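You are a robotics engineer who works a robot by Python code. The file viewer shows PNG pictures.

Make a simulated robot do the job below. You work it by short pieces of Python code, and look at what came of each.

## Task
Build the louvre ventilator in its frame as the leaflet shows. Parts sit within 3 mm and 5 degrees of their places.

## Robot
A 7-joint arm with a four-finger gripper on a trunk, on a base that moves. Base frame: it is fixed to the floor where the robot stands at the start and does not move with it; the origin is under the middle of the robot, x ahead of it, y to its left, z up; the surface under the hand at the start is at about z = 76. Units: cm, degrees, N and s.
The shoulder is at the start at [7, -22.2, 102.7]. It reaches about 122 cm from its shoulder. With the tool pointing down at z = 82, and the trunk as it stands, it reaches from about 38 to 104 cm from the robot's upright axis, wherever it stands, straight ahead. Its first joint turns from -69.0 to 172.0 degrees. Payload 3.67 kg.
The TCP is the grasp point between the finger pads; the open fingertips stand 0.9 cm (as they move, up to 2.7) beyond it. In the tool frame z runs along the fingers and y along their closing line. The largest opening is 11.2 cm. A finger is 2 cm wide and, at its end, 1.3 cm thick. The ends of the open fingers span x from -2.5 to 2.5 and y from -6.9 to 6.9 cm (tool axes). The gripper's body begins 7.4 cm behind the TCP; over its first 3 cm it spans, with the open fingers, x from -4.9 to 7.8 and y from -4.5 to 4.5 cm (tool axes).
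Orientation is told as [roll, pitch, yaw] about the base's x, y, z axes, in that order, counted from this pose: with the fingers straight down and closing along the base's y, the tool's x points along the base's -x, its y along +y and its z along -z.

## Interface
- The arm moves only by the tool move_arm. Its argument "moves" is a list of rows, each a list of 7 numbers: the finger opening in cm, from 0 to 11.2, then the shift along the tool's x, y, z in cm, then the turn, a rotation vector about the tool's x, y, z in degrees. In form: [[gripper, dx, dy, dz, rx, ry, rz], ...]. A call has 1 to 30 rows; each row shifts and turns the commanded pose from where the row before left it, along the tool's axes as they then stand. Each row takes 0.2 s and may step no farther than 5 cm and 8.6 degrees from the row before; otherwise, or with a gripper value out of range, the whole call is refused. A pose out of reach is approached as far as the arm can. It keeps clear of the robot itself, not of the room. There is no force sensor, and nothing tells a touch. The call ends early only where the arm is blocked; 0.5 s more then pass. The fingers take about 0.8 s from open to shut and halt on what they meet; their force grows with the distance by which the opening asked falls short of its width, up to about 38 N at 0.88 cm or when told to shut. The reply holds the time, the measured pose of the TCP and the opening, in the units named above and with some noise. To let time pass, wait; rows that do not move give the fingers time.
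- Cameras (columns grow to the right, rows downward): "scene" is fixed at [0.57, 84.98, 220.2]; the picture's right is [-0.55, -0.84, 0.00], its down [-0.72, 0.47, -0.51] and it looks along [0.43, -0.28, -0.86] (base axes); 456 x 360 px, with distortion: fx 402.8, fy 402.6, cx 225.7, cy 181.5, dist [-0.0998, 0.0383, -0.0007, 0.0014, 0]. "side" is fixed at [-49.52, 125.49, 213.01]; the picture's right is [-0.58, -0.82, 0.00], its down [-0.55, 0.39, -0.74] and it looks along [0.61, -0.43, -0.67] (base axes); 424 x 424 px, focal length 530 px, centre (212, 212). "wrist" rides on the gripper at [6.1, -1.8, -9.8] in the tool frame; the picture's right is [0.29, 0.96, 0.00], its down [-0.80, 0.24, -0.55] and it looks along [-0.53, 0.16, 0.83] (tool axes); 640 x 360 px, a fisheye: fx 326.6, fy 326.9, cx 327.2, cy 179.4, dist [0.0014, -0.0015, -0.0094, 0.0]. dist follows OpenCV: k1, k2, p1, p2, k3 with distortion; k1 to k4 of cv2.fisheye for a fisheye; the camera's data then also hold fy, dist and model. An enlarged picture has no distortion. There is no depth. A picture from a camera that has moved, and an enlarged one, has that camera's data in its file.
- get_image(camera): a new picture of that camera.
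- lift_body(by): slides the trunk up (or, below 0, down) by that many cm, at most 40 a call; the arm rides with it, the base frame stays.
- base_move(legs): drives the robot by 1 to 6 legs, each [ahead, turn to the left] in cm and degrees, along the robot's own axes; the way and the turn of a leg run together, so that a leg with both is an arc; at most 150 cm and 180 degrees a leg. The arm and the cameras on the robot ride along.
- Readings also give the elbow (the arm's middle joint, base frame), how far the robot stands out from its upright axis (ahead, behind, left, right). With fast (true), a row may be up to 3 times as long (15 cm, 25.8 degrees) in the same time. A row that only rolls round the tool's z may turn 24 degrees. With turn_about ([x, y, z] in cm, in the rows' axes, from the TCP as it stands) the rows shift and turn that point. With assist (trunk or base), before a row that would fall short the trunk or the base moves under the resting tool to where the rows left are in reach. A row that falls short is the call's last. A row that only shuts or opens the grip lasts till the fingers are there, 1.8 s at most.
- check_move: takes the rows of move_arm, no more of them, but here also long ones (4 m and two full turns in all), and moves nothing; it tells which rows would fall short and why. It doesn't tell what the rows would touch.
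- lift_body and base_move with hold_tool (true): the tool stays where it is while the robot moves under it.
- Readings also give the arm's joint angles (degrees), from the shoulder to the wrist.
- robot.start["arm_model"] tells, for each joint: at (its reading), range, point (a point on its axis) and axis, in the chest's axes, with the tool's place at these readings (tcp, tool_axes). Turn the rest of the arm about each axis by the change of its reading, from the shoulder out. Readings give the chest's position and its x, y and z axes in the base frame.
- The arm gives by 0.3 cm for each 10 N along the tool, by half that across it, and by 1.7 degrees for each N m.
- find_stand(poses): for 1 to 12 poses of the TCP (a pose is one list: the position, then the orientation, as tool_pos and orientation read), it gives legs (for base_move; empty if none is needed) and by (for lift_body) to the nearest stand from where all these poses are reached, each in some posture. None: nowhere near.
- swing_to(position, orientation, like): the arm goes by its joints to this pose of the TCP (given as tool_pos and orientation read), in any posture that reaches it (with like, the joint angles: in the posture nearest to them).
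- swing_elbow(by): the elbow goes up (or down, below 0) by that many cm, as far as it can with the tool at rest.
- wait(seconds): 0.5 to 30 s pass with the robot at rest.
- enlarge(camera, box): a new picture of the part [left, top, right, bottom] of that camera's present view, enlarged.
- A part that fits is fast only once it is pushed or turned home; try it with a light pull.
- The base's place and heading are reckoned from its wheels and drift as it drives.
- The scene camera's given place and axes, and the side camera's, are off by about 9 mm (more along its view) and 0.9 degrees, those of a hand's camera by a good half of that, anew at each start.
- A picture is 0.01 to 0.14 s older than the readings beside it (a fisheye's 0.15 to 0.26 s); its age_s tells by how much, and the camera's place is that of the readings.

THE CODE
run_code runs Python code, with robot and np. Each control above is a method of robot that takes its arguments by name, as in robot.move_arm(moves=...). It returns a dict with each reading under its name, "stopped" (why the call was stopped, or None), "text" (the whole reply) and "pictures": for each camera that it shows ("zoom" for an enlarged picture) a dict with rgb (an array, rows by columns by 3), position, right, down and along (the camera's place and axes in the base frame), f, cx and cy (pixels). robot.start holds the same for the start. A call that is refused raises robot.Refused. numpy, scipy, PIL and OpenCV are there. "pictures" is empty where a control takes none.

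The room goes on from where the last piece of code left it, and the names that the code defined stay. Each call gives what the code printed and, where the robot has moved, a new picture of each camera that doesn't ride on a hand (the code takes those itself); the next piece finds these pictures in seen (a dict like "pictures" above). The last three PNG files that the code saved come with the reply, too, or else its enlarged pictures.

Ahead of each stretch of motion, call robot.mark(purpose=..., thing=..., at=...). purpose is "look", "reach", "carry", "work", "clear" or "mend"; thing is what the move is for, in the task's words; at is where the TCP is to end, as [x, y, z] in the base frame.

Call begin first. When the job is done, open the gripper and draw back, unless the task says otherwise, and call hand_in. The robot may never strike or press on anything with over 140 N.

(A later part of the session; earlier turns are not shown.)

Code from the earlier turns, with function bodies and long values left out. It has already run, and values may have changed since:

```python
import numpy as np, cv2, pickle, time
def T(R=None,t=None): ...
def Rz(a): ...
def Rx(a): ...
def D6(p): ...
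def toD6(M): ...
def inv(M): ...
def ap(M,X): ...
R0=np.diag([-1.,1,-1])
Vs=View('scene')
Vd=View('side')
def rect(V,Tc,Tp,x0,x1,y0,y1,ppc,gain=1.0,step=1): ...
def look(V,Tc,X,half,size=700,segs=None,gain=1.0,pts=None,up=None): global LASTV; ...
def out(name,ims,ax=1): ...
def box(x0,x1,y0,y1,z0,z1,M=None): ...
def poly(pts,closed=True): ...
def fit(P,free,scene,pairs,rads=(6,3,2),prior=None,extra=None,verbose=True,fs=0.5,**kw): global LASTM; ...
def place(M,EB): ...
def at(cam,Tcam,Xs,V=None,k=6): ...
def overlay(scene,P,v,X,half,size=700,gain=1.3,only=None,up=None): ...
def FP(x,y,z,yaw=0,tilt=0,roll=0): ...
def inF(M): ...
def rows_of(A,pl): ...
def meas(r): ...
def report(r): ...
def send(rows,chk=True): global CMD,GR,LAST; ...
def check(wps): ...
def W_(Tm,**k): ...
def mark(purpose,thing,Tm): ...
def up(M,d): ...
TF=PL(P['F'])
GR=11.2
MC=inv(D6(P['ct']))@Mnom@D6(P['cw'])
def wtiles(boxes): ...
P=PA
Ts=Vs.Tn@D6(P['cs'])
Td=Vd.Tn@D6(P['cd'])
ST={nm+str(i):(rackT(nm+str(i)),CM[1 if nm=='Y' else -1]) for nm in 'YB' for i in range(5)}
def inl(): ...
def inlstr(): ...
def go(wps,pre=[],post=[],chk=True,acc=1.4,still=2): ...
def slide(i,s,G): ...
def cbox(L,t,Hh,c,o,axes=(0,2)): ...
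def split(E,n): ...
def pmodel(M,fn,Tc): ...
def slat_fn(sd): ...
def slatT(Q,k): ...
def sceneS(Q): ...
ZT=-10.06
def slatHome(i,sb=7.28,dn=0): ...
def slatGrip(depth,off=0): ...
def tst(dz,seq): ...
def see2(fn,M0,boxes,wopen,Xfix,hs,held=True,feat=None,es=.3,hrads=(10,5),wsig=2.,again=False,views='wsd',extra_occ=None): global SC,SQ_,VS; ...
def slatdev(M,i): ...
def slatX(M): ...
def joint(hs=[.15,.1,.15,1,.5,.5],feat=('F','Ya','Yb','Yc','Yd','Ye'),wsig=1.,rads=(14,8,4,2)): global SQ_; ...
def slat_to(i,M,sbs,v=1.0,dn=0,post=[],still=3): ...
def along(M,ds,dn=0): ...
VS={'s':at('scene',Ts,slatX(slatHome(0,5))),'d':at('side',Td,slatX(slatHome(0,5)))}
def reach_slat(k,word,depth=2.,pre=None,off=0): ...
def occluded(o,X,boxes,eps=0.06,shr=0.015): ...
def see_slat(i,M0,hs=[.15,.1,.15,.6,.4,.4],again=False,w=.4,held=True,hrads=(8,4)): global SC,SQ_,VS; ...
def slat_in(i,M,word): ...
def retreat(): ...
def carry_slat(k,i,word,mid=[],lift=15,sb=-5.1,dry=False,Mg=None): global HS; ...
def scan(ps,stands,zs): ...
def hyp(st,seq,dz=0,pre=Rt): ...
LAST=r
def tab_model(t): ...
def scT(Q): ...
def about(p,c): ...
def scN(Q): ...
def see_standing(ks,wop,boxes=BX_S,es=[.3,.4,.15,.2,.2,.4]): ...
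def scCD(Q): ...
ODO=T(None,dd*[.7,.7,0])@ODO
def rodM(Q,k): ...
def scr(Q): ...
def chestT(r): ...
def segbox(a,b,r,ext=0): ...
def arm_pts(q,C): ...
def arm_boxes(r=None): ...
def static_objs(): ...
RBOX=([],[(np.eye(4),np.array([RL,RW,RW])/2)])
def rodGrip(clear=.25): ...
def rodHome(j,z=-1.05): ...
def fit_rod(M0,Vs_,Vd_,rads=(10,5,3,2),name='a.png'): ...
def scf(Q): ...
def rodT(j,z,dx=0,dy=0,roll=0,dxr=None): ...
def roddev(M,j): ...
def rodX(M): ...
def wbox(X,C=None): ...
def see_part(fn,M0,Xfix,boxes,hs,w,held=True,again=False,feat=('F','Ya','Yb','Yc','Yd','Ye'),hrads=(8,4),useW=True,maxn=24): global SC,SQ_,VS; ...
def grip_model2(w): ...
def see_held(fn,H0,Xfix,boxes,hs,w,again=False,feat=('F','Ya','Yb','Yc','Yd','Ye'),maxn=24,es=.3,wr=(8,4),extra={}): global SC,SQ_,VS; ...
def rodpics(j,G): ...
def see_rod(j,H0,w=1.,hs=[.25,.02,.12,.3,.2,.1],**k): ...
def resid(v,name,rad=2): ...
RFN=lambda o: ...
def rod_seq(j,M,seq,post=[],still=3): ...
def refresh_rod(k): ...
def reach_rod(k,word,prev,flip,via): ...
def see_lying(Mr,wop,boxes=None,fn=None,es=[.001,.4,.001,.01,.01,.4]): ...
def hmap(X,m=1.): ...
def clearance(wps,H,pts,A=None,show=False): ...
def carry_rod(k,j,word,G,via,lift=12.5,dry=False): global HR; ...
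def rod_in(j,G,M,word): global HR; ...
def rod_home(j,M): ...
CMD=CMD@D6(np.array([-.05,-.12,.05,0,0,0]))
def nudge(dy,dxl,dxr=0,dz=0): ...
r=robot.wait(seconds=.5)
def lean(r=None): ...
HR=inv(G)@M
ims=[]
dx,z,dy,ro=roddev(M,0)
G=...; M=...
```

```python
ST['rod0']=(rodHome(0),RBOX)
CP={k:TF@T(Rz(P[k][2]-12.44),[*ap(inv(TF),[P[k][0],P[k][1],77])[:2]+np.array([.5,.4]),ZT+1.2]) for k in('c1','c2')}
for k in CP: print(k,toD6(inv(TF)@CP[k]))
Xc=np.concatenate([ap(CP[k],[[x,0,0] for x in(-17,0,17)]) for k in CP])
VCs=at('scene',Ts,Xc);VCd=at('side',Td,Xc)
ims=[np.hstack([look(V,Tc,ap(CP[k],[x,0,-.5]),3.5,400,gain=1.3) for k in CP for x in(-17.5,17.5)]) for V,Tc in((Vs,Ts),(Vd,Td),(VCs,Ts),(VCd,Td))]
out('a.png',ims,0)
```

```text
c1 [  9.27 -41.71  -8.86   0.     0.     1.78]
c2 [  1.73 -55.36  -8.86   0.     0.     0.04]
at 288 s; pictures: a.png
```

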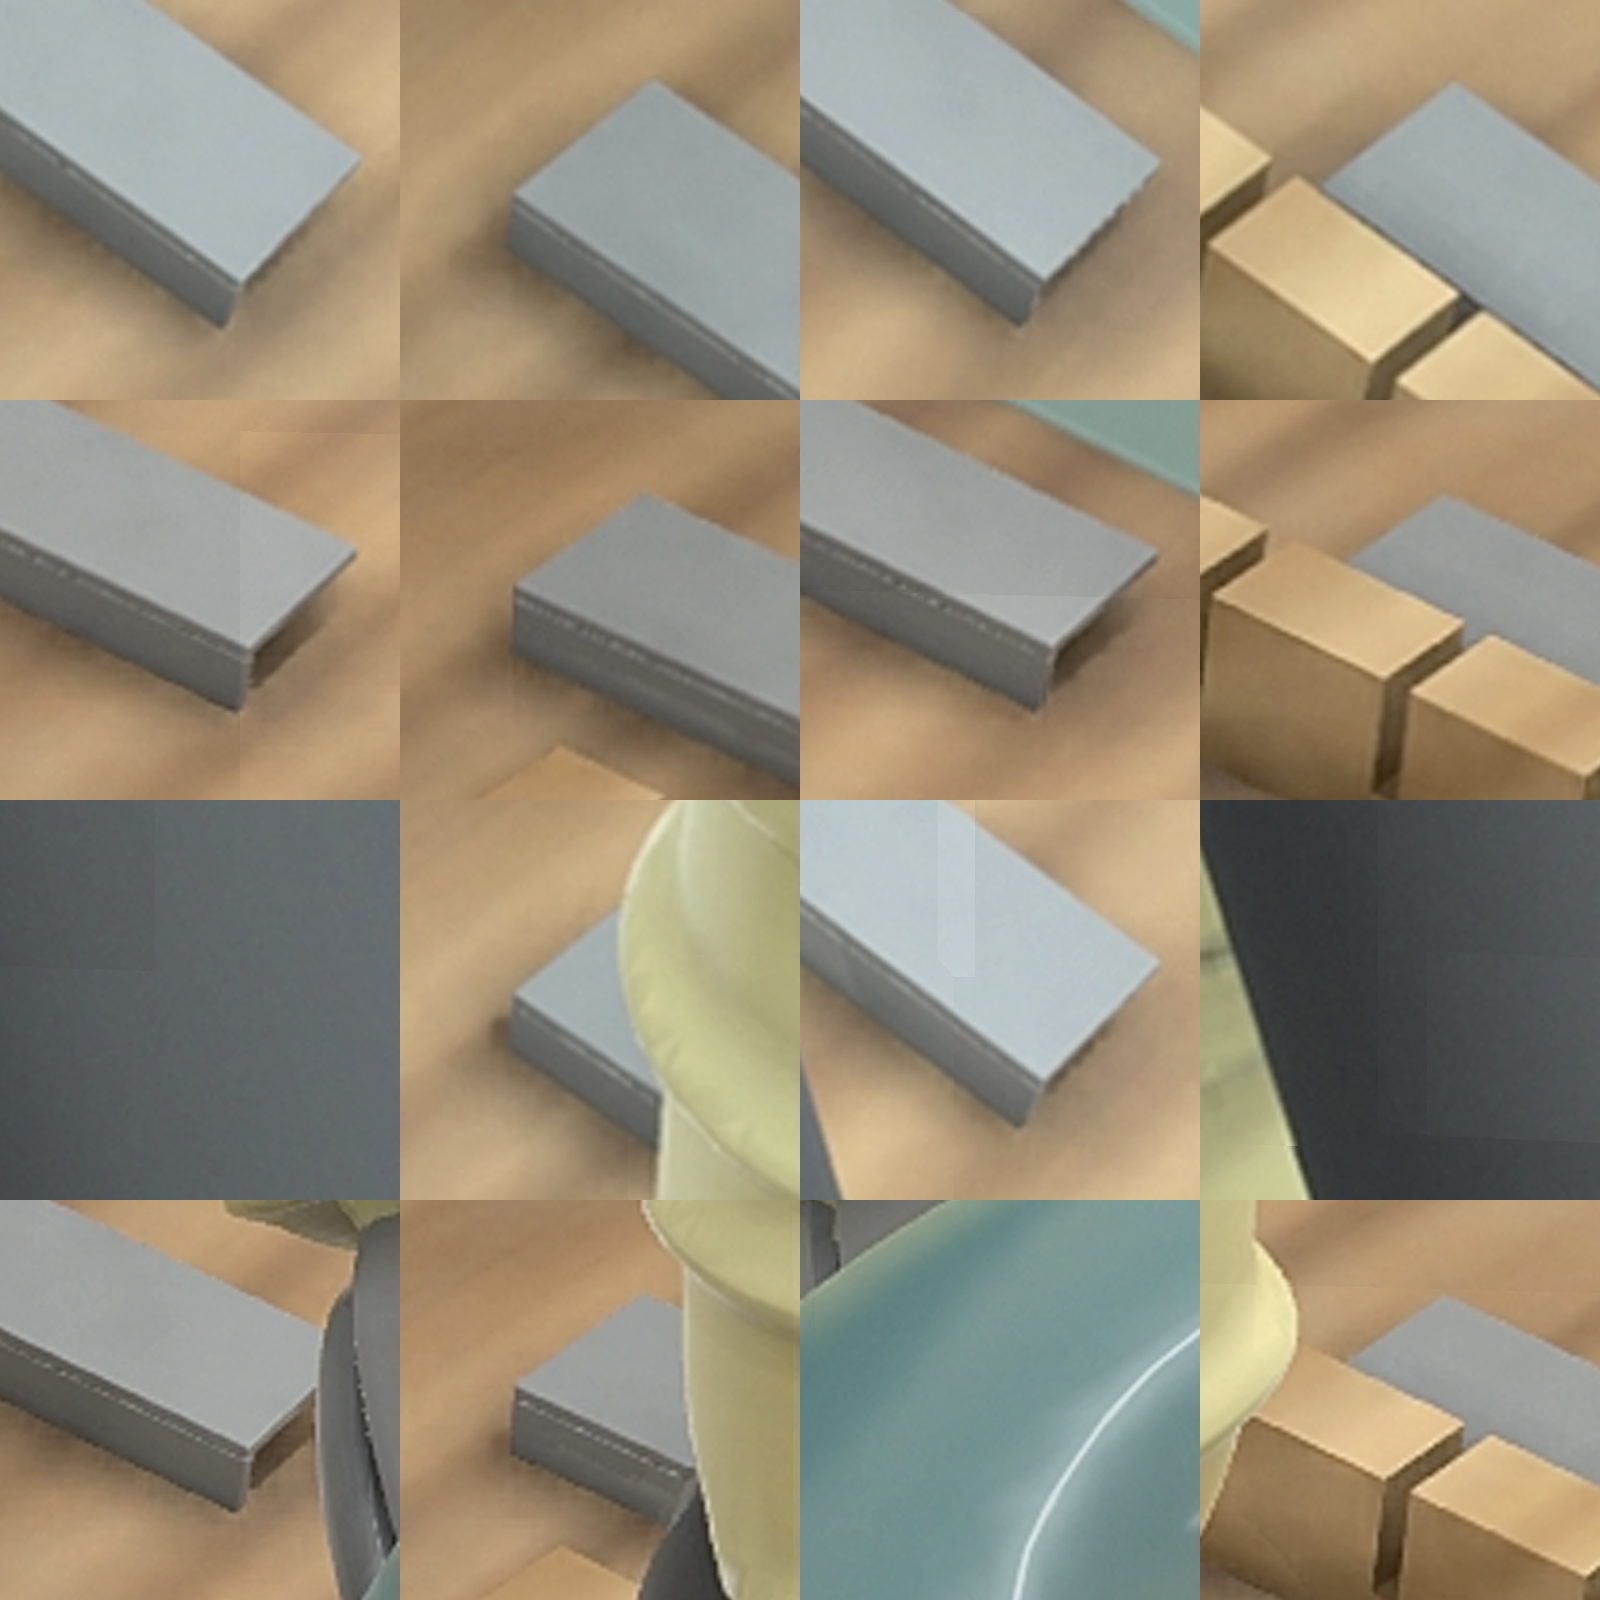

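```python
src='''
def cap_model(d,o=None):
    """origin: top face, middle of the outer (skirt) edge; +y outward"""
    L,W,H,t,ts=d;h=L/2
    E=poly([(-h,0,0),(h,0,0),(h,-W,0),(-h,-W,0)])
    E+=[np.array([(-h,0,-H),(h,0,-H)])]+[np.array([(x,0,-.1),(x,0,-H)]) for x in(-h,h)]
    return E,[box(-h,h,-W,0,-t,0),box(-h,h,-ts,0,-H,0)]
'''
open('lib23.py','w').write(src);exec(src)
def capM(p,H): return TF@T(Rz(p[2])@Rx(p[3]),[p[0],p[1],ZT])@T(None,[0,0,H])
RK2=[box(0,22,-35,-32.5,-10,-6.6,TF),box(0,22,-52,-49.5,-10,-6.6,TF)]
def scc(Q):
    return {'s':(Vs,Ts),'d':(Vd,Td)},{'rk':(np.zeros((0,2,3)),RK2),**{k:place(capM(Q[k],Q['d'][2]),cap_model(Q['d'])) for k in CP}}
Qc=dict(d=np.array([37.56,3.83,1.4,.2,.2]),c1=np.array([9.2,-39.9,1.78,0]),c2=np.array([1.7,-53.5,0,0]))
Qc=fit(Qc,dict(d=[.2,.2,.2,0,0],c1=[.5,.5,1,3],c2=[.5,.5,1,3]),scc,[(v,k,.5) for v in 'sd' for k in CP],rads=(6,4,2),spacing=6,maxn=16,al=2,endm=2)
print(inlstr())
out('a.png',[np.hstack([overlay(scc,Qc,v,ap(capM(Qc[k],1.4),[x,-1.9,-.5]),3.5,400,gain=1.3) for k in CP for x in(-17.5,17.5)]) for v in 'sd'],0)
```

```text
s/c1:60:0.11 s/c2:51:0.21 d/c1:60:0.09 d/c2:42:0.13
   d [37.573  3.852  1.479  0.2    0.2  ] +- [0.014 0.02  0.01 ]
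   c1 [  8.72  -40.162   1.808   0.395] +- [0.012 0.008 0.028 0.32 ]
   c2 [  1.217 -53.794   0.137  -0.101] +- [0.013 0.011 0.039 0.315]
s/c1:56/60 s/c2:49/51 d/c1:60/60 d/c2:41/42
at 288 s; pictures: a.png
```

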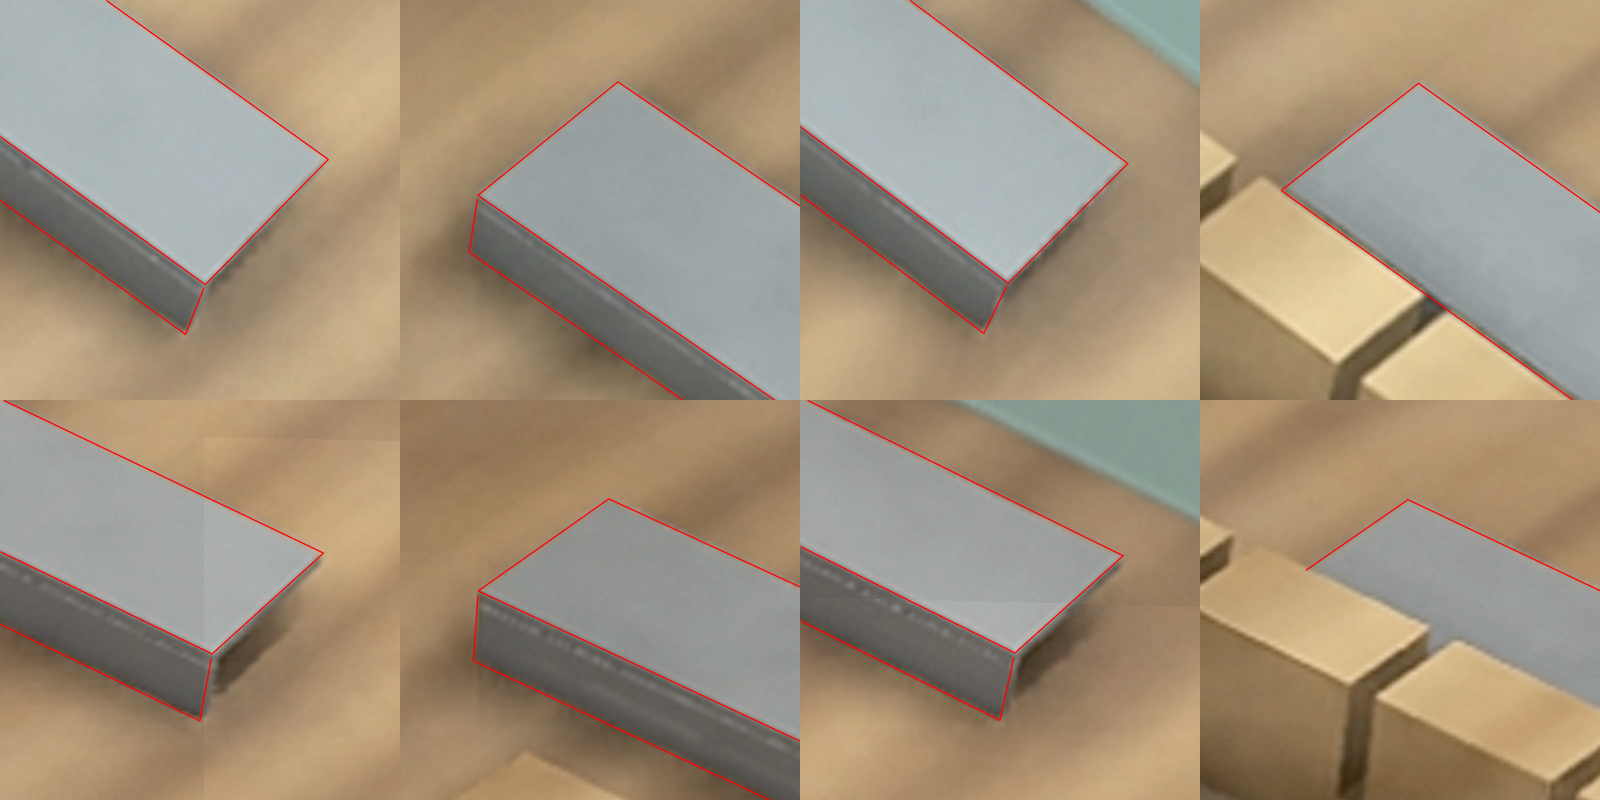

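```python
CAPD=Qc['d'].copy();CAPD[3:]=.25
CP={k:capM(Qc[k]*[1,1,1,0],CAPD[2]) for k in CP};CAPM=cap_model(CAPD)
Tp=TF@T(None,[0,0,-6.55])
out('a.png',[np.hstack([rect(V,Tc,Tp,-6,26,-60,-28,24,gain=1.2,step=2) for V,Tc in((Vs,Ts),(Vd,Td))]),np.hstack([rect(V,Tc,Tp,-6,26,-60,-28,24,gain=1.2,step=2) for V,Tc in((VCs,Ts),(VCd,Td))])],0)
```

```text
at 288 s; pictures: a.png
```

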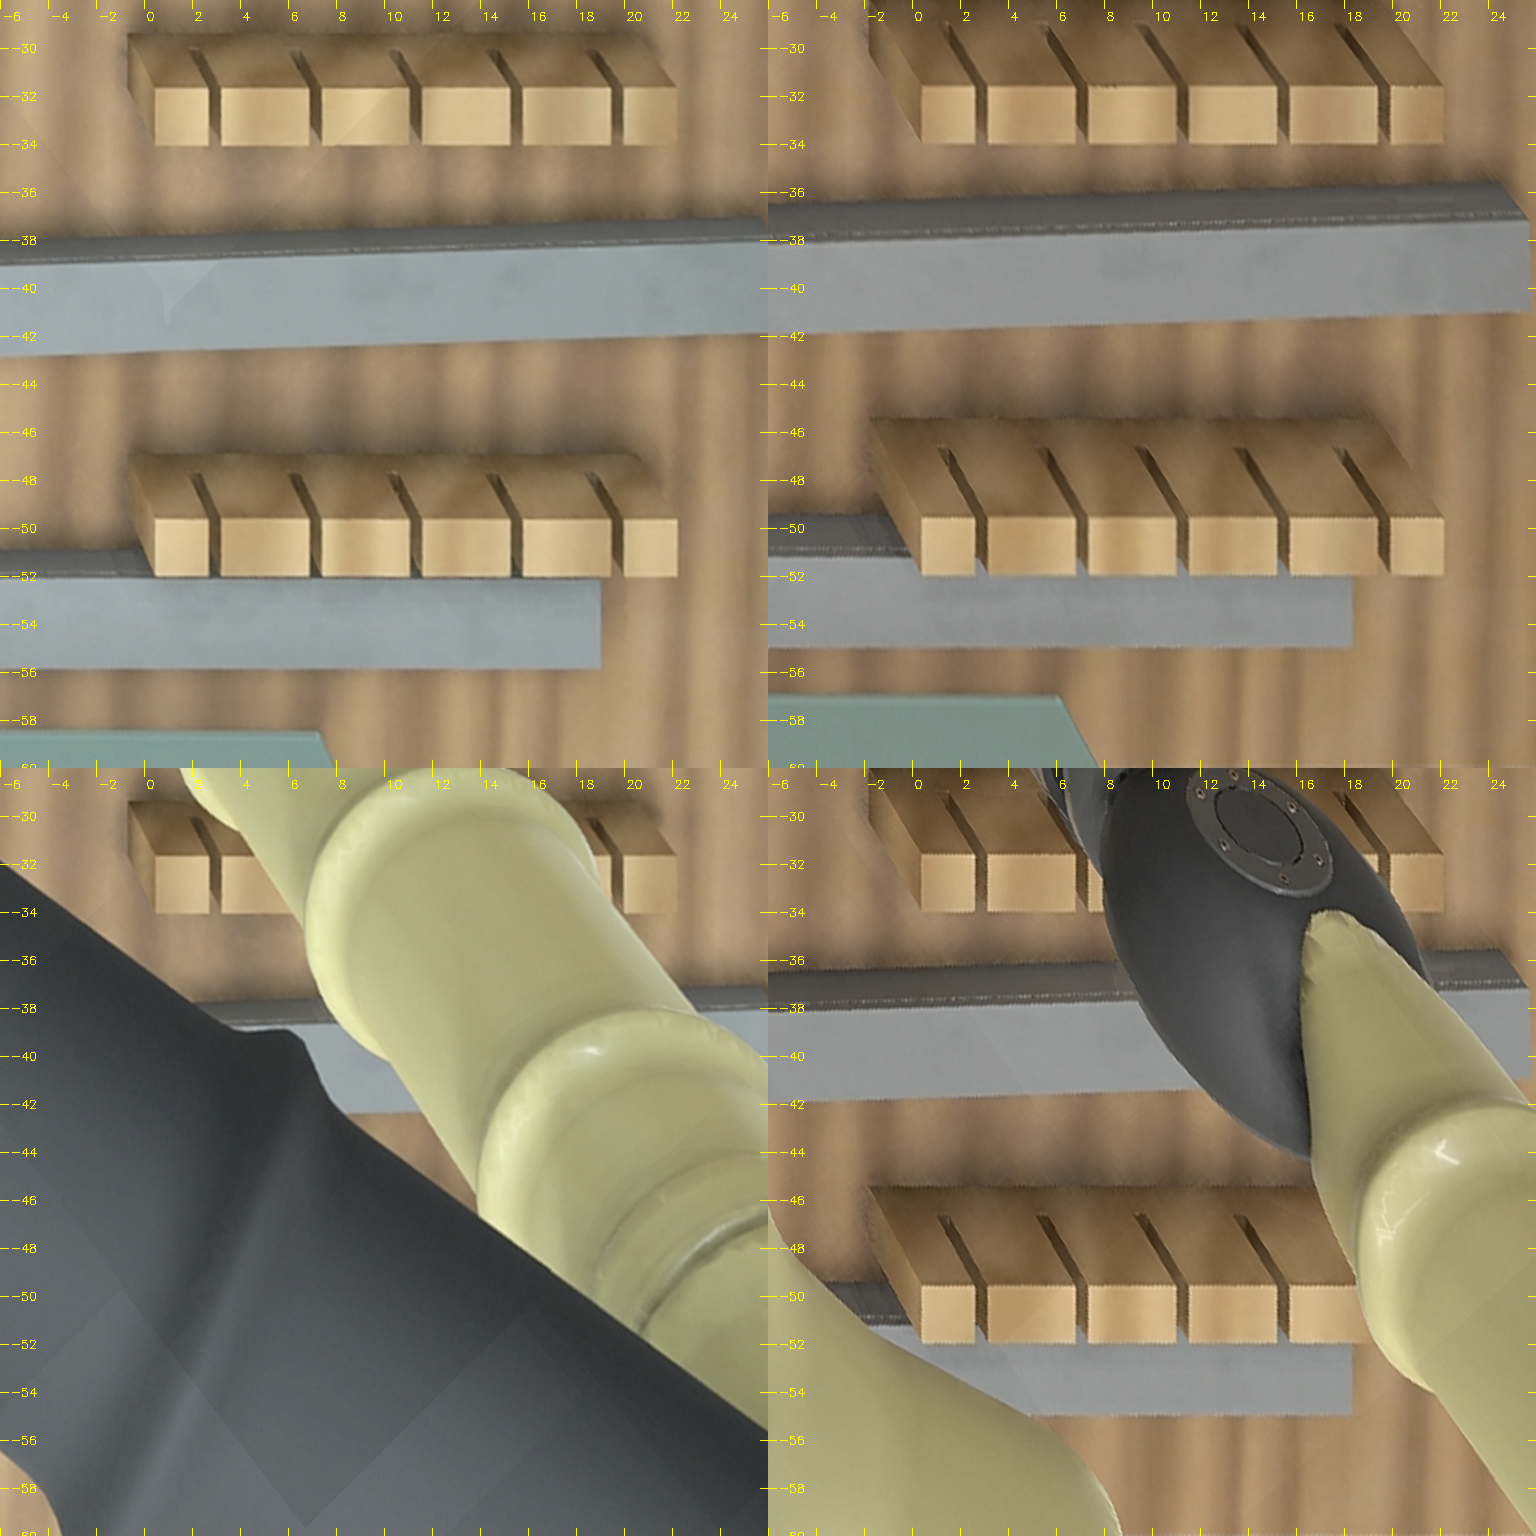

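```python
src='''
YO=17.28
def capT(s,z=0,dy=0,dx=0,roll=0,dyn=None):
    """s=+1 left, -1 right; z: height over the seat; dy outward (far end; dyn near end); roll: inner side down, about the peg tips' line"""
    dyn=dy if dyn is None else dyn;Hh=CAPD[2];yp=YO-16.
    A=T(Rz(s*np.degrees((dy-dyn)/35.56)),[dx,s*(16.+(dy+dyn)/2),z+CAPD[3]-Hh])@T(Rz(0 if s>0 else 180)@Rx(roll))@T(None,[0,yp,Hh])
    return TF@A
def capGrip(depth=.75): return T(R0,[0,-CAPD[1]/2,2.7-depth])
'''
open('lib24.py','w').write(src);exec(src)
def baseF(r=None):
    x,y,h=(r or LAST)['robot x, y, heading'];return inv(TF)@ODO@T(Rz(h),[x,y,0])
def leg(B,d,th):
    t=np.radians(th);c=d*(np.sinc(t/2/np.pi));return B@T(Rz(th),[c*np.cos(t/2),c*np.sin(t/2),0])
B0=baseF();print(toD6(B0))
Cg=capGrip();g1=CP['c1']@Cg;g2=CP['c2']@Cg;pL=capT(1)@Cg;pR=capT(-1)@Cg
print(inF(g1),inF(g2),inF(pL),inF(pR))
def vcheck(B1,dz,Tl):
    X=TF@T(None,[0,0,-dz])@B0@inv(B1)@inv(TF);return check([W_(X@t) for t in Tl])
for legs,dz in(([(7,-58)],-15),([(7,-58)],-10),([(6,-50)],-12)):
    B1=B0
    for l in legs: B1=leg(B1,*l)
    print(legs,dz,toD6(B1),[ap(inv(B1),inF(t)[:3])[:2].round() for t in(g1,g2,pL,pR)])
    S=up(CMD,8)
    print(vcheck(B1,dz,[S,FP(5,-35,10,10),g1,up(g1,13),up(pL,4),pL]))
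    print(vcheck(B1,dz,[S,up(pL,4),up(g2,14),g2,up(g2,14),FP(0,-35,7,-90),up(pR,4),pR]))
```

```text
[-69.22  35.18 -86.08   0.     0.    35.96]
[  8.78 -42.09  -6.63   1.81   0.     0.  ] [  1.22 -55.72  -6.63   0.14   0.     0.  ] [ 0.   15.35  2.2   0.    0.    0.  ] [  0.   -15.35   2.2  180.     0.     0.  ]
[(7, -58)] -15 [-62.56  35.99 -86.08   0.     0.   -22.04] [array([ 95., -46.]), array([ 94., -61.]), array([66.,  4.]), array([ 77., -24.])]
every row is in reach
every row is in reach
[(7, -58)] -10 [-62.56  35.99 -86.08   0.     0.   -22.04] [array([ 95., -46.]), array([ 94., -61.]), array([66.,  4.]), array([ 77., -24.])]
every row is in reach
every row is in reach
[(6, -50)] -12 [-63.51  36.28 -86.08   0.     0.   -14.04] [array([ 89., -58.]), array([ 85., -74.]), array([67., -5.]), array([ 74., -35.])]
every row is in reach
every row is in reach
at 288 s; pictures: scene, side
```

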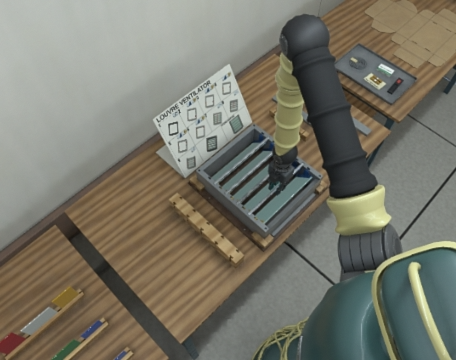

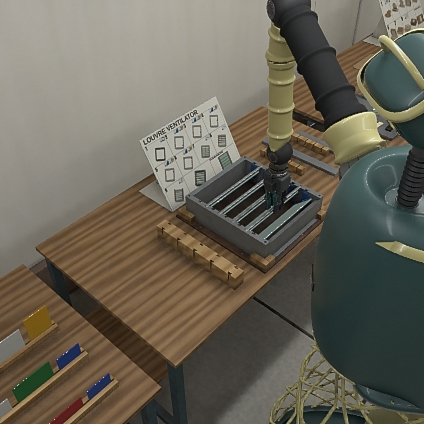

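```python
legs=[(-8,-100),(18,40)];B1=B0
for l in legs: B1=leg(B1,*l);print(toD6(B1))
print([ap(inv(B1),inF(t)[:3])[:2].round() for t in(g1,g2,pL,pR)])
S=up(CMD,7)
c1_=vcheck(B1,0,[S,FP(5,-35,10,10),g1,up(g1,13),up(pL,4),pL]);c2_=vcheck(B1,0,[S,up(pL,4),up(g2,14),g2,up(g2,14),FP(0,-35,7,-90),up(pR,4),pR]);c3_=vcheck(leg(B0,*legs[0]),0,[S])
print(c1_,c2_,c3_);assert all('every row' in c for c in(c1_,c2_,c3_))
mark('clear','fourth rod',S)
go([W_(S,v=3)])
mark('reach','left cover strip',g1)
r=robot.base_move(legs=[list(l) for l in legs],hold_tool=True);LAST=r;print(r['text']);report(r);lean();print(toD6(baseF()))
```

```text
[-76.03  36.88 -86.08   0.     0.   -64.04]
[-63.35  24.62 -86.08   0.     0.   -24.04]
[array([ 93., -32.]), array([ 92., -47.]), array([62., 17.]), array([ 74., -11.])]
every row is in reach every row is in reach would fall short: row 1 (row 1: the arm would meet the robot's body; short by 46.6 cm and 41.0 degrees; another posture of the arm reaches the last pose; with assist the robot looks for a place from which the rows are in reach)
Traceback (most recent call last):
  File "code152", line 6, in <module>
    print(c1_,c2_,c3_);assert all('every row' in c for c in(c1_,c2_,c3_))
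                              ~~~^^^^^^^^^^^^^^^^^^^^^^^^^^^^^^^^^^^^^^^^
AssertionError
at 288 s; pictures: scene, side
```

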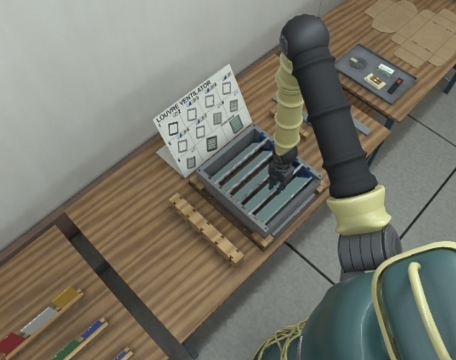

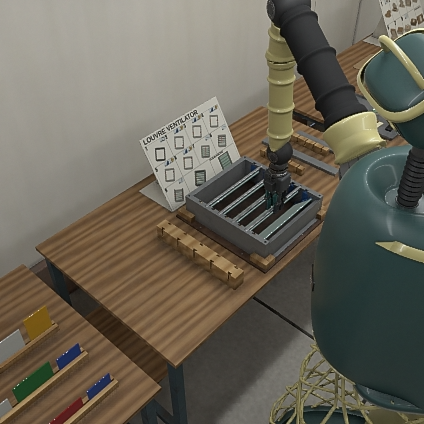

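```python
def path_check(legs,S,n=6):
    B=B0;Tl=[S]
    for d,th in legs:
        for f in np.linspace(0,1,n+1)[1:]: Tl.append(TF@B0@inv(leg(B,d*f,th*f))@inv(TF)@S)
        B=leg(B,d,th)
    return check([W_(t) for t in Tl])
print(path_check([(-8,-100),(18,40)],S))
print(path_check([(7,-58)],S))
print(path_check([(-4,-85),(14,25)],S))
```

```text
every row is in reach
every row is in reach
every row is in reach
at 288 s; pictures: scene, side
```

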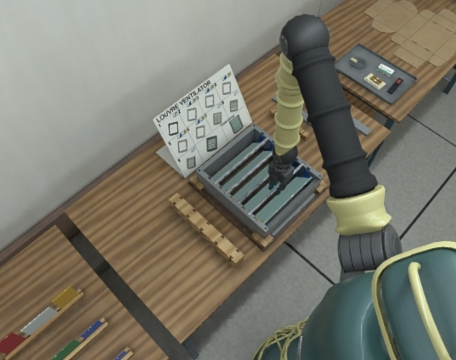

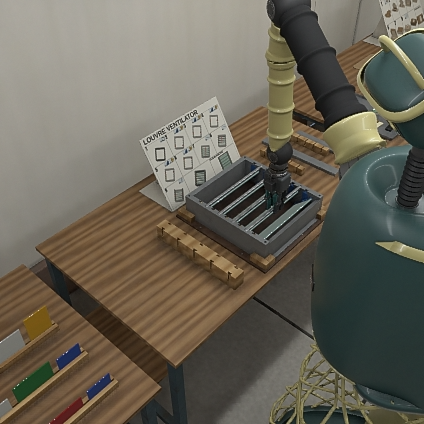

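```python
legs=[(-6,-90),(15.5,30)];assert 'every row' in path_check(legs,S)
mark('clear','fourth rod',S)
go([W_(S,v=3)])
mark('reach','left cover strip',g1)
r=robot.base_move(legs=[list(l) for l in legs],hold_tool=True);LAST=r;print(r['text']);report(r);lean();print(toD6(baseF()))
```

```text
t 289.2 stop None F [-9.37 -0.38  8.99 90.16  0.1   0.  ] cmd [-9.35 -0.03  9.08 90.22 -0.    0.44] g 2.16 q [155  43 -53 130 -32  -2 -86] chest 133.22
t: 306.9
tool_pos: [52.48, 23.76, 95.12]
orientation: [0.1, -0.1, 100.4]
gripper_width: 2.16
joint angles: [128.8, -8.6, 19.0, 116.8, -37.7, -15.4, -59.7]
elbow: [39.81, 15.43, 162.84]
trunk travel left (down, up): [-78.2, 5.8]
robot x, y, heading: [-4.96, 40.51, -14.7]
stands out: [66.3, 28.0, 30.0, 30.0]
chest position: [-4.7, 40.37, 133.31]
chest axes: [[0.9675, -0.2528, -0.0006], [0.2528, 0.9675, 0.0003], [0.0005, -0.0005, 1.0]]
t 306.9 stop None F [-10.84  -2.7    9.04  88.06   0.1    0.1 ] cmd [-9.35 -0.03  9.08 90.22 -0.    0.44] g 2.16 q [129  -9  19 117 -38 -15 -60] chest 133.31
lean roll 0.02 pitch 0.03 out [66.3, 28.0, 30.0, 30.0] chest [-4.7, 40.37, 133.31]
[-63.38  25.94 -86.08   0.     0.   -27.04]
at 307 s; pictures: scene, side
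```

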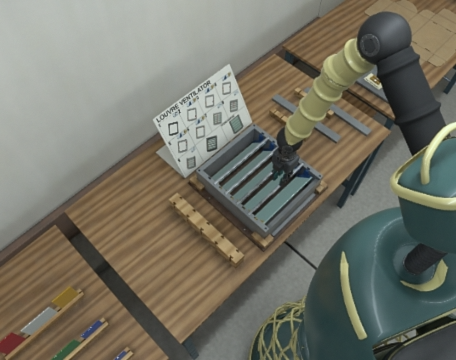

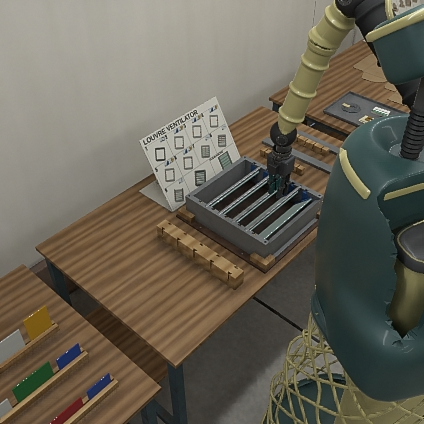

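```python
bx=[[x,y,x+130,y+130] for x in(0,128,256,384,510) for y in(0,115,230)]
Vw2=wtiles(bx);so=static_objs();gm=grip_model2(2.16)
def locate(V,C,gm,feats,starts,rads=(40,20,10,5,3),es=[1,1,.3,.3,.3,1.5],extra={}):
    so=static_objs();so.update(extra)
    def sc(Q):
        G=C@D6(Q['e']);o=dict(so);o['G']=place(G,gm)
        for j in range(4): o['R%d'%j]=pmodel(rodHome(j),RFN,G@MC)
        return {'w':(V,G@MC)},o
    best=None
    for e0 in starts:
        Q=fit(dict(e=np.array(e0,float)),dict(e=es),sc,[('w',k,1. if k=='F' else 2.) for k in feats],rads=rads,verbose=False,spacing=9,prior=dict(e=np.zeros(6)));n=inl()
        print(n,Q['e'])
        if best is None or n>best[0]: best=(n,Q,inlstr(),LASTM[3]['e'])
    print(best[2],best[3]);return C@D6(best[1]['e']),sc,best[1]
em=toD6(inv(CMD)@meas(LAST))
G,sc_,Q_=locate(Vw2,CMD,gm,['F','R0','R1','R2','R3','Ya','Yb'],[em*f for f in(0,.33,.66,1)])
print(inF(G))
out('a.png',[overlay(sc_,Q_,'w',ap(G,[-2,0,9]),24,1100)])
```

```text
269 [ 0.53  0.44  0.07  0.3  -0.2   0.13]
270 [ 0.53  0.44  0.07  0.3  -0.2   0.13]
103 [1.62 1.1  0.58 1.75 0.33 1.98]
87 [ 3.34  1.16  0.14  0.57 -1.77  0.52]
w/F:200/218 w/R0:13/16 w/R1:5/9 w/R2:1/13 w/R3:6/13 w/Ya:45/67 [0.01 0.   0.01 0.01 0.03 0.01]
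[-9.79 -0.57  9.02 90.09  0.2   0.15]
at 307 s; pictures: a.png
```

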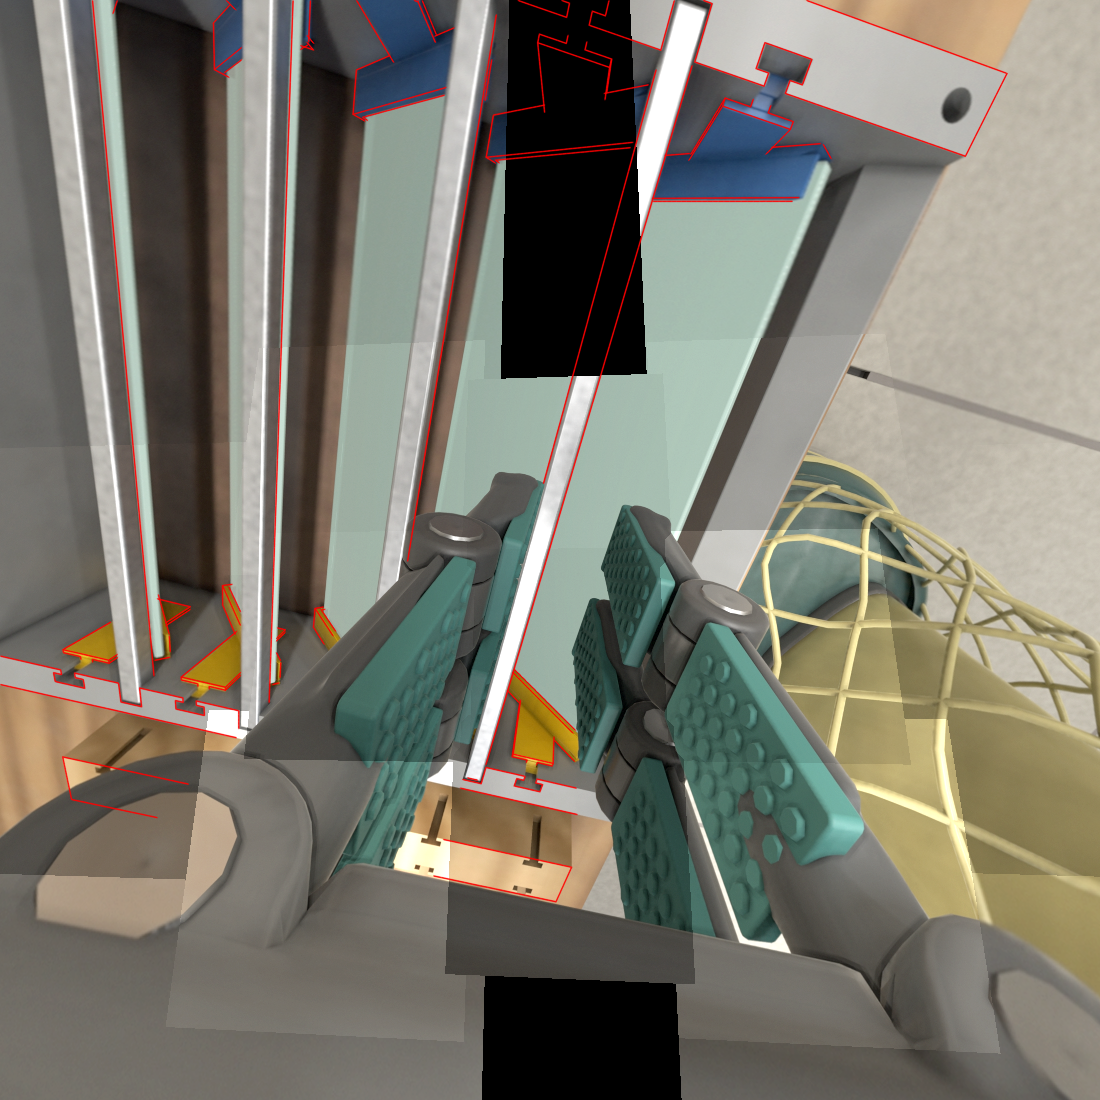

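```python
def planar(M): return T(Rz(np.degrees(np.arctan2(M[1,0],M[0,0]))),[M[0,3],M[1,3],0])
Mm=meas(LAST);dyaw=inF(G)[3]-inF(Mm)[3]
ODO=T(None,[*G[:2,3],0])@T(Rz(dyaw))@T(None,[*-Mm[:2,3],0])@ODO;CMD=G.copy();print(inF(meas(LAST)),toD6(baseF()))
def fit_cap(M0,rads=(5,3,2),hs=[.5,.5,0,0,0,1],name='b.png'):
    X=ap(M0,[[x,-1.9,0] for x in(-16,0,16)]);V1=at('scene',Ts,X);V2=at('side',Td,X);so=static_objs()
    def sc(Q): return {'s':(V1,Ts),'d':(V2,Td)},{**so,'G':place(CMD,grip_model2(max(GR,3.85))),'rk2':(np.zeros((0,2,3)),RK2),'C':place(M0@D6(Q['h']),CAPM)}
    Q=fit(dict(h=np.zeros(6)),dict(h=hs),sc,[(v,'C',.5) for v in 'sd'],rads=rads,spacing=6,maxn=16,al=2,endm=2,verbose=False);M=M0@D6(Q['h']);print(inlstr(),toD6(inv(TF)@M))
    out(name,[overlay(sc,Q,v,ap(M,[x,-1.9,-.5]),3.5,400,gain=1.2) for v in 'sd' for x in(-17.5,17.5)]);return M
Mc=fit_cap(CP['c1']);assert np.abs(toD6(inv(CP['c1'])@Mc)).max()<.3
g=CP['c1']@capGrip(.8)
wps=[W_(FP(6.5,-38,6.5,10),r=7,g=5.6),W_(up(g,5),r=3.5,v=4.2),W_(g,v=1.7)]
TP=np.array([[x,y,z] for x in(-2.5,2.5) for y,z in((-4.1,2.6),(4.1,2.6),(-4.7,-1),(4.7,-1),(-4.5,-6),(4.5,-6))])
print(clearance(wps,np.eye(4),TP).round(1))
mark('reach','left cover strip',g)
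go(wps,still=2);lean()
wp=robot.get_image(camera='wrist')['pictures']['wrist']['rgb']
out('a.png',[cv2.resize(wp,None,fx=2,fy=2)])
```

```text
[-9.79 -0.57  9.04 90.09  0.1   0.1 ] [-63.31  26.19 -86.08   0.     0.   -25.01]
s/C:36/36 d/C:24/33 [  8.74 -40.16  -8.58   0.     0.     1.78]
[ 6.4  6.2  6.   5.8  5.5  5.3  5.1 11.3 11.  10.7 10.3  8.2  5.9  7.9 99.  99.  99.  99.  99. ]
t 311.2 stop None F [  8.6  -42.09  -6.57   1.69   0.2    0.01] cmd [  8.78 -42.09  -6.68   1.81  -0.     0.  ] g 5.61 q [ 95   9   5  52  -8 -43 -29] chest 133.29
lean roll 0.02 pitch 0.01 out [99.6, 28.0, 30.0, 38.3] chest [-4.81, 40.29, 133.29]
at 311 s; pictures: scene, side, b.png, a.png
```

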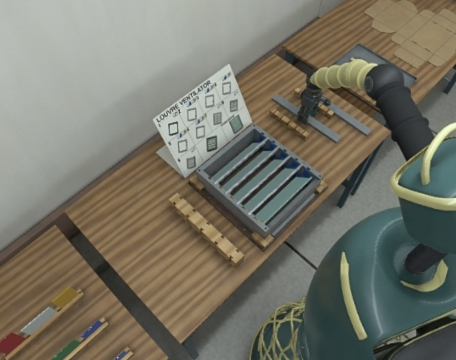

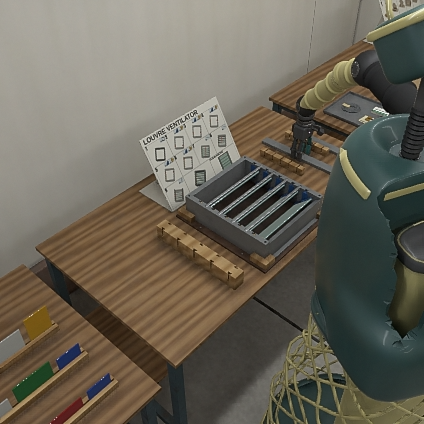

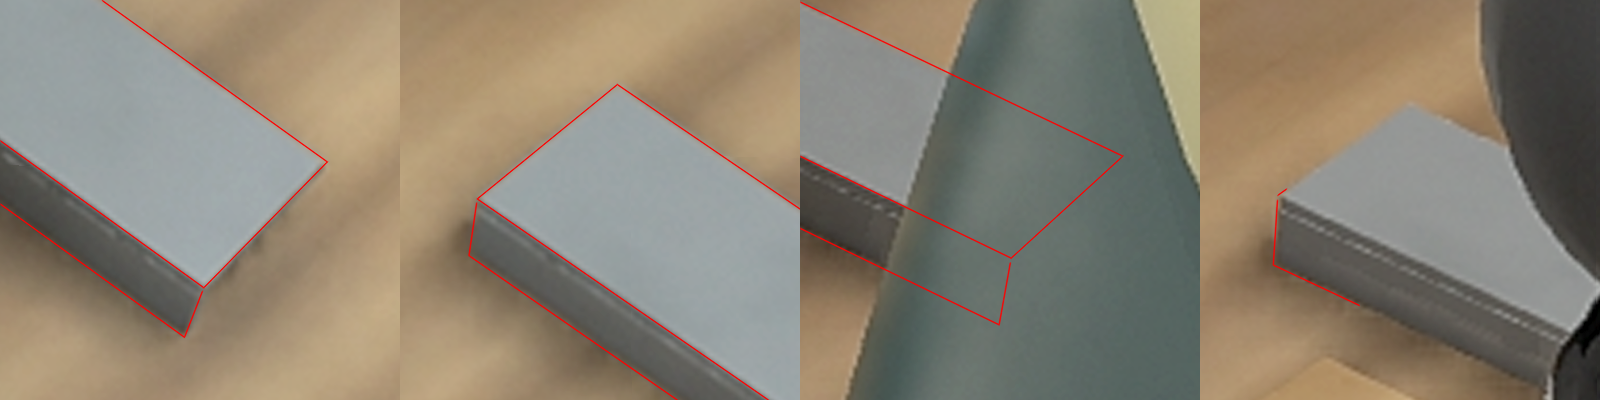

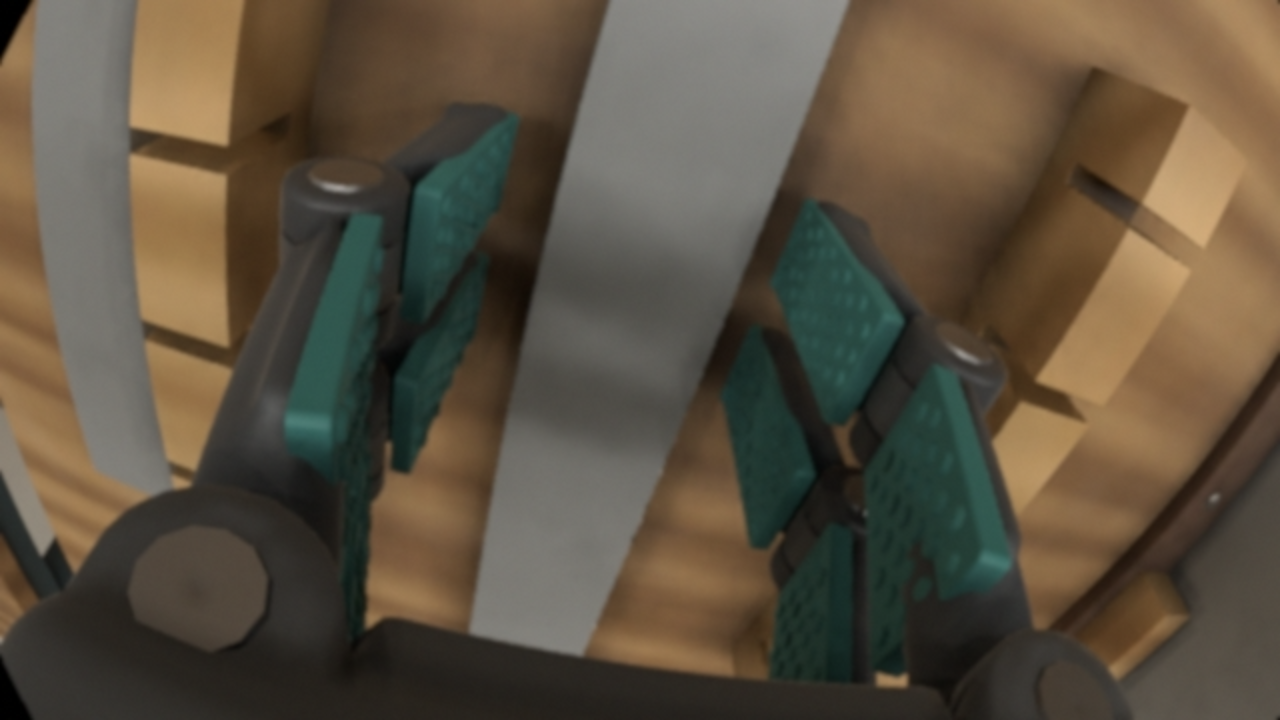

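```python
def rack_model(p):
    x0,ya,yb,w,z,pt,sw=p;E=[];B=[]
    xs=[x0]+[v for i in range(5) for v in(x0+2.5+i*pt-sw/2,x0+2.5+i*pt+sw/2)]+[x0+5+4*pt]
    for y in(ya,yb):
        for a,b in zip(xs[::2],xs[1::2]): E+=poly([(a,y,z),(b,y,z),(b,y-w,z),(a,y-w,z)]);B.append(box(a,b,y,y-w,ZT,z))
    return E,B
def sck(Q): return {'s':(Vs,Ts),'d':(Vd,Td)},{'K':place(TF,rack_model(Q['k']))}
Qk=fit(dict(k=np.array([.4,-31.6,-49.6,2.4,-6.6,4.2,.5])),dict(k=[.2,.2,.2,.1,.1,.05,.1]),sck,[(v,'K',.5) for v in 'sd'],rads=(4,2),spacing=6,al=2,endm=2);print(inlstr())
RKM=place(TF,rack_model(Qk['k']))
BX_C=[[270,0,375,105],[350,0,455,105],[225,110,330,215],[280,150,385,255],[215,230,320,335]]
def see_cap_lying(k,wop,bxs):
    V=wtiles(BX_C+bxs);C=CMD.copy();gm=grip_model2(wop)
    def sc(Q):
        G=C@D6(Q['e']);return {'w':(V,G@MC)},{'G':place(G,gm),'K':RKM,**{q:place(CP[q],(CAPM[0][:4],CAPM[1])) for q in CP}}
    best=None
    for e0 in([0,0,0],[.3,0,0],[-.3,0,0],[0,.3,0],[0,-.3,0]):
        Q=fit(dict(e=np.r_[e0,0,0,0.]),dict(e=[.4,.4,.2,.2,.2,.4]),sc,[('w',q,1.) for q in CP]+[('w','K',2.)],rads=(24,12,6,3),verbose=False,spacing=8,maxn=40,prior=dict(e=np.zeros(6)))
        if best is None or inl()>best[0]: best=(inl(),Q,inlstr(),LASTM[3]['e'])
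    Q=best[1];print(best[2],'e',Q['e'],'sd',best[3]);G=C@D6(Q['e']);print(inF(G))
    out('a.png',[overlay(sc,Q,'w',ap(C,[1,0,2]),14,1000)]);return G
G=see_cap_lying('c1',5.6,[[50,0,155,105],[50,100,155,205],[525,20,630,125],[490,110,595,215]])
print(toD6(inv(g)@G))
Xf=[ap(TF,[x,y,0]) for x in(-15,0,15) for y in(-15,0,15)]
VFs=at('scene',Ts,Xf);VFd=at('side',Td,Xf)
out('b.png',[np.hstack([look(V,Tc,ap(TF,[0,0,-2]),23,800,gain=1.2) for V,Tc in((VFs,Ts),(VFd,Td))]),np.hstack([rect(VFs,Ts,TF,x-1.25,x+1.25,y-1.25,y+1.25,128,step=.5) for x in(-17.78,17.78) for y in(16,-16)]+[rect(Vw2,G0@MC,TF,-17.78-1.25,-17.78+1.25,-17.25,-14.75,128,step=.5) for G0 in[FP(-9.79,-.57,9.02,90.09,-.15,.2)]])],0)
```

```text
s/K:192:0.13 d/K:203:0.07
   k [  0.501 -31.763 -49.745   2.391  -6.691   4.197   0.519] +- [0.009 0.013 0.014 0.007 0.012 0.002 0.008]
s/K:192/192 d/K:203/203
w/c1:13/33 w/c2:0/2 w/K:488/576 e [ 0.39 -0.18 -0.01 -0.21 -0.12  0.35] sd [0.   0.   0.   0.02 0.03 0.01]
[  8.4  -42.27  -6.67   1.46   0.22  -0.11]
[ 0.39 -0.18 -0.01 -0.21 -0.12  0.35]
at 311 s; pictures: a.png, b.png
```

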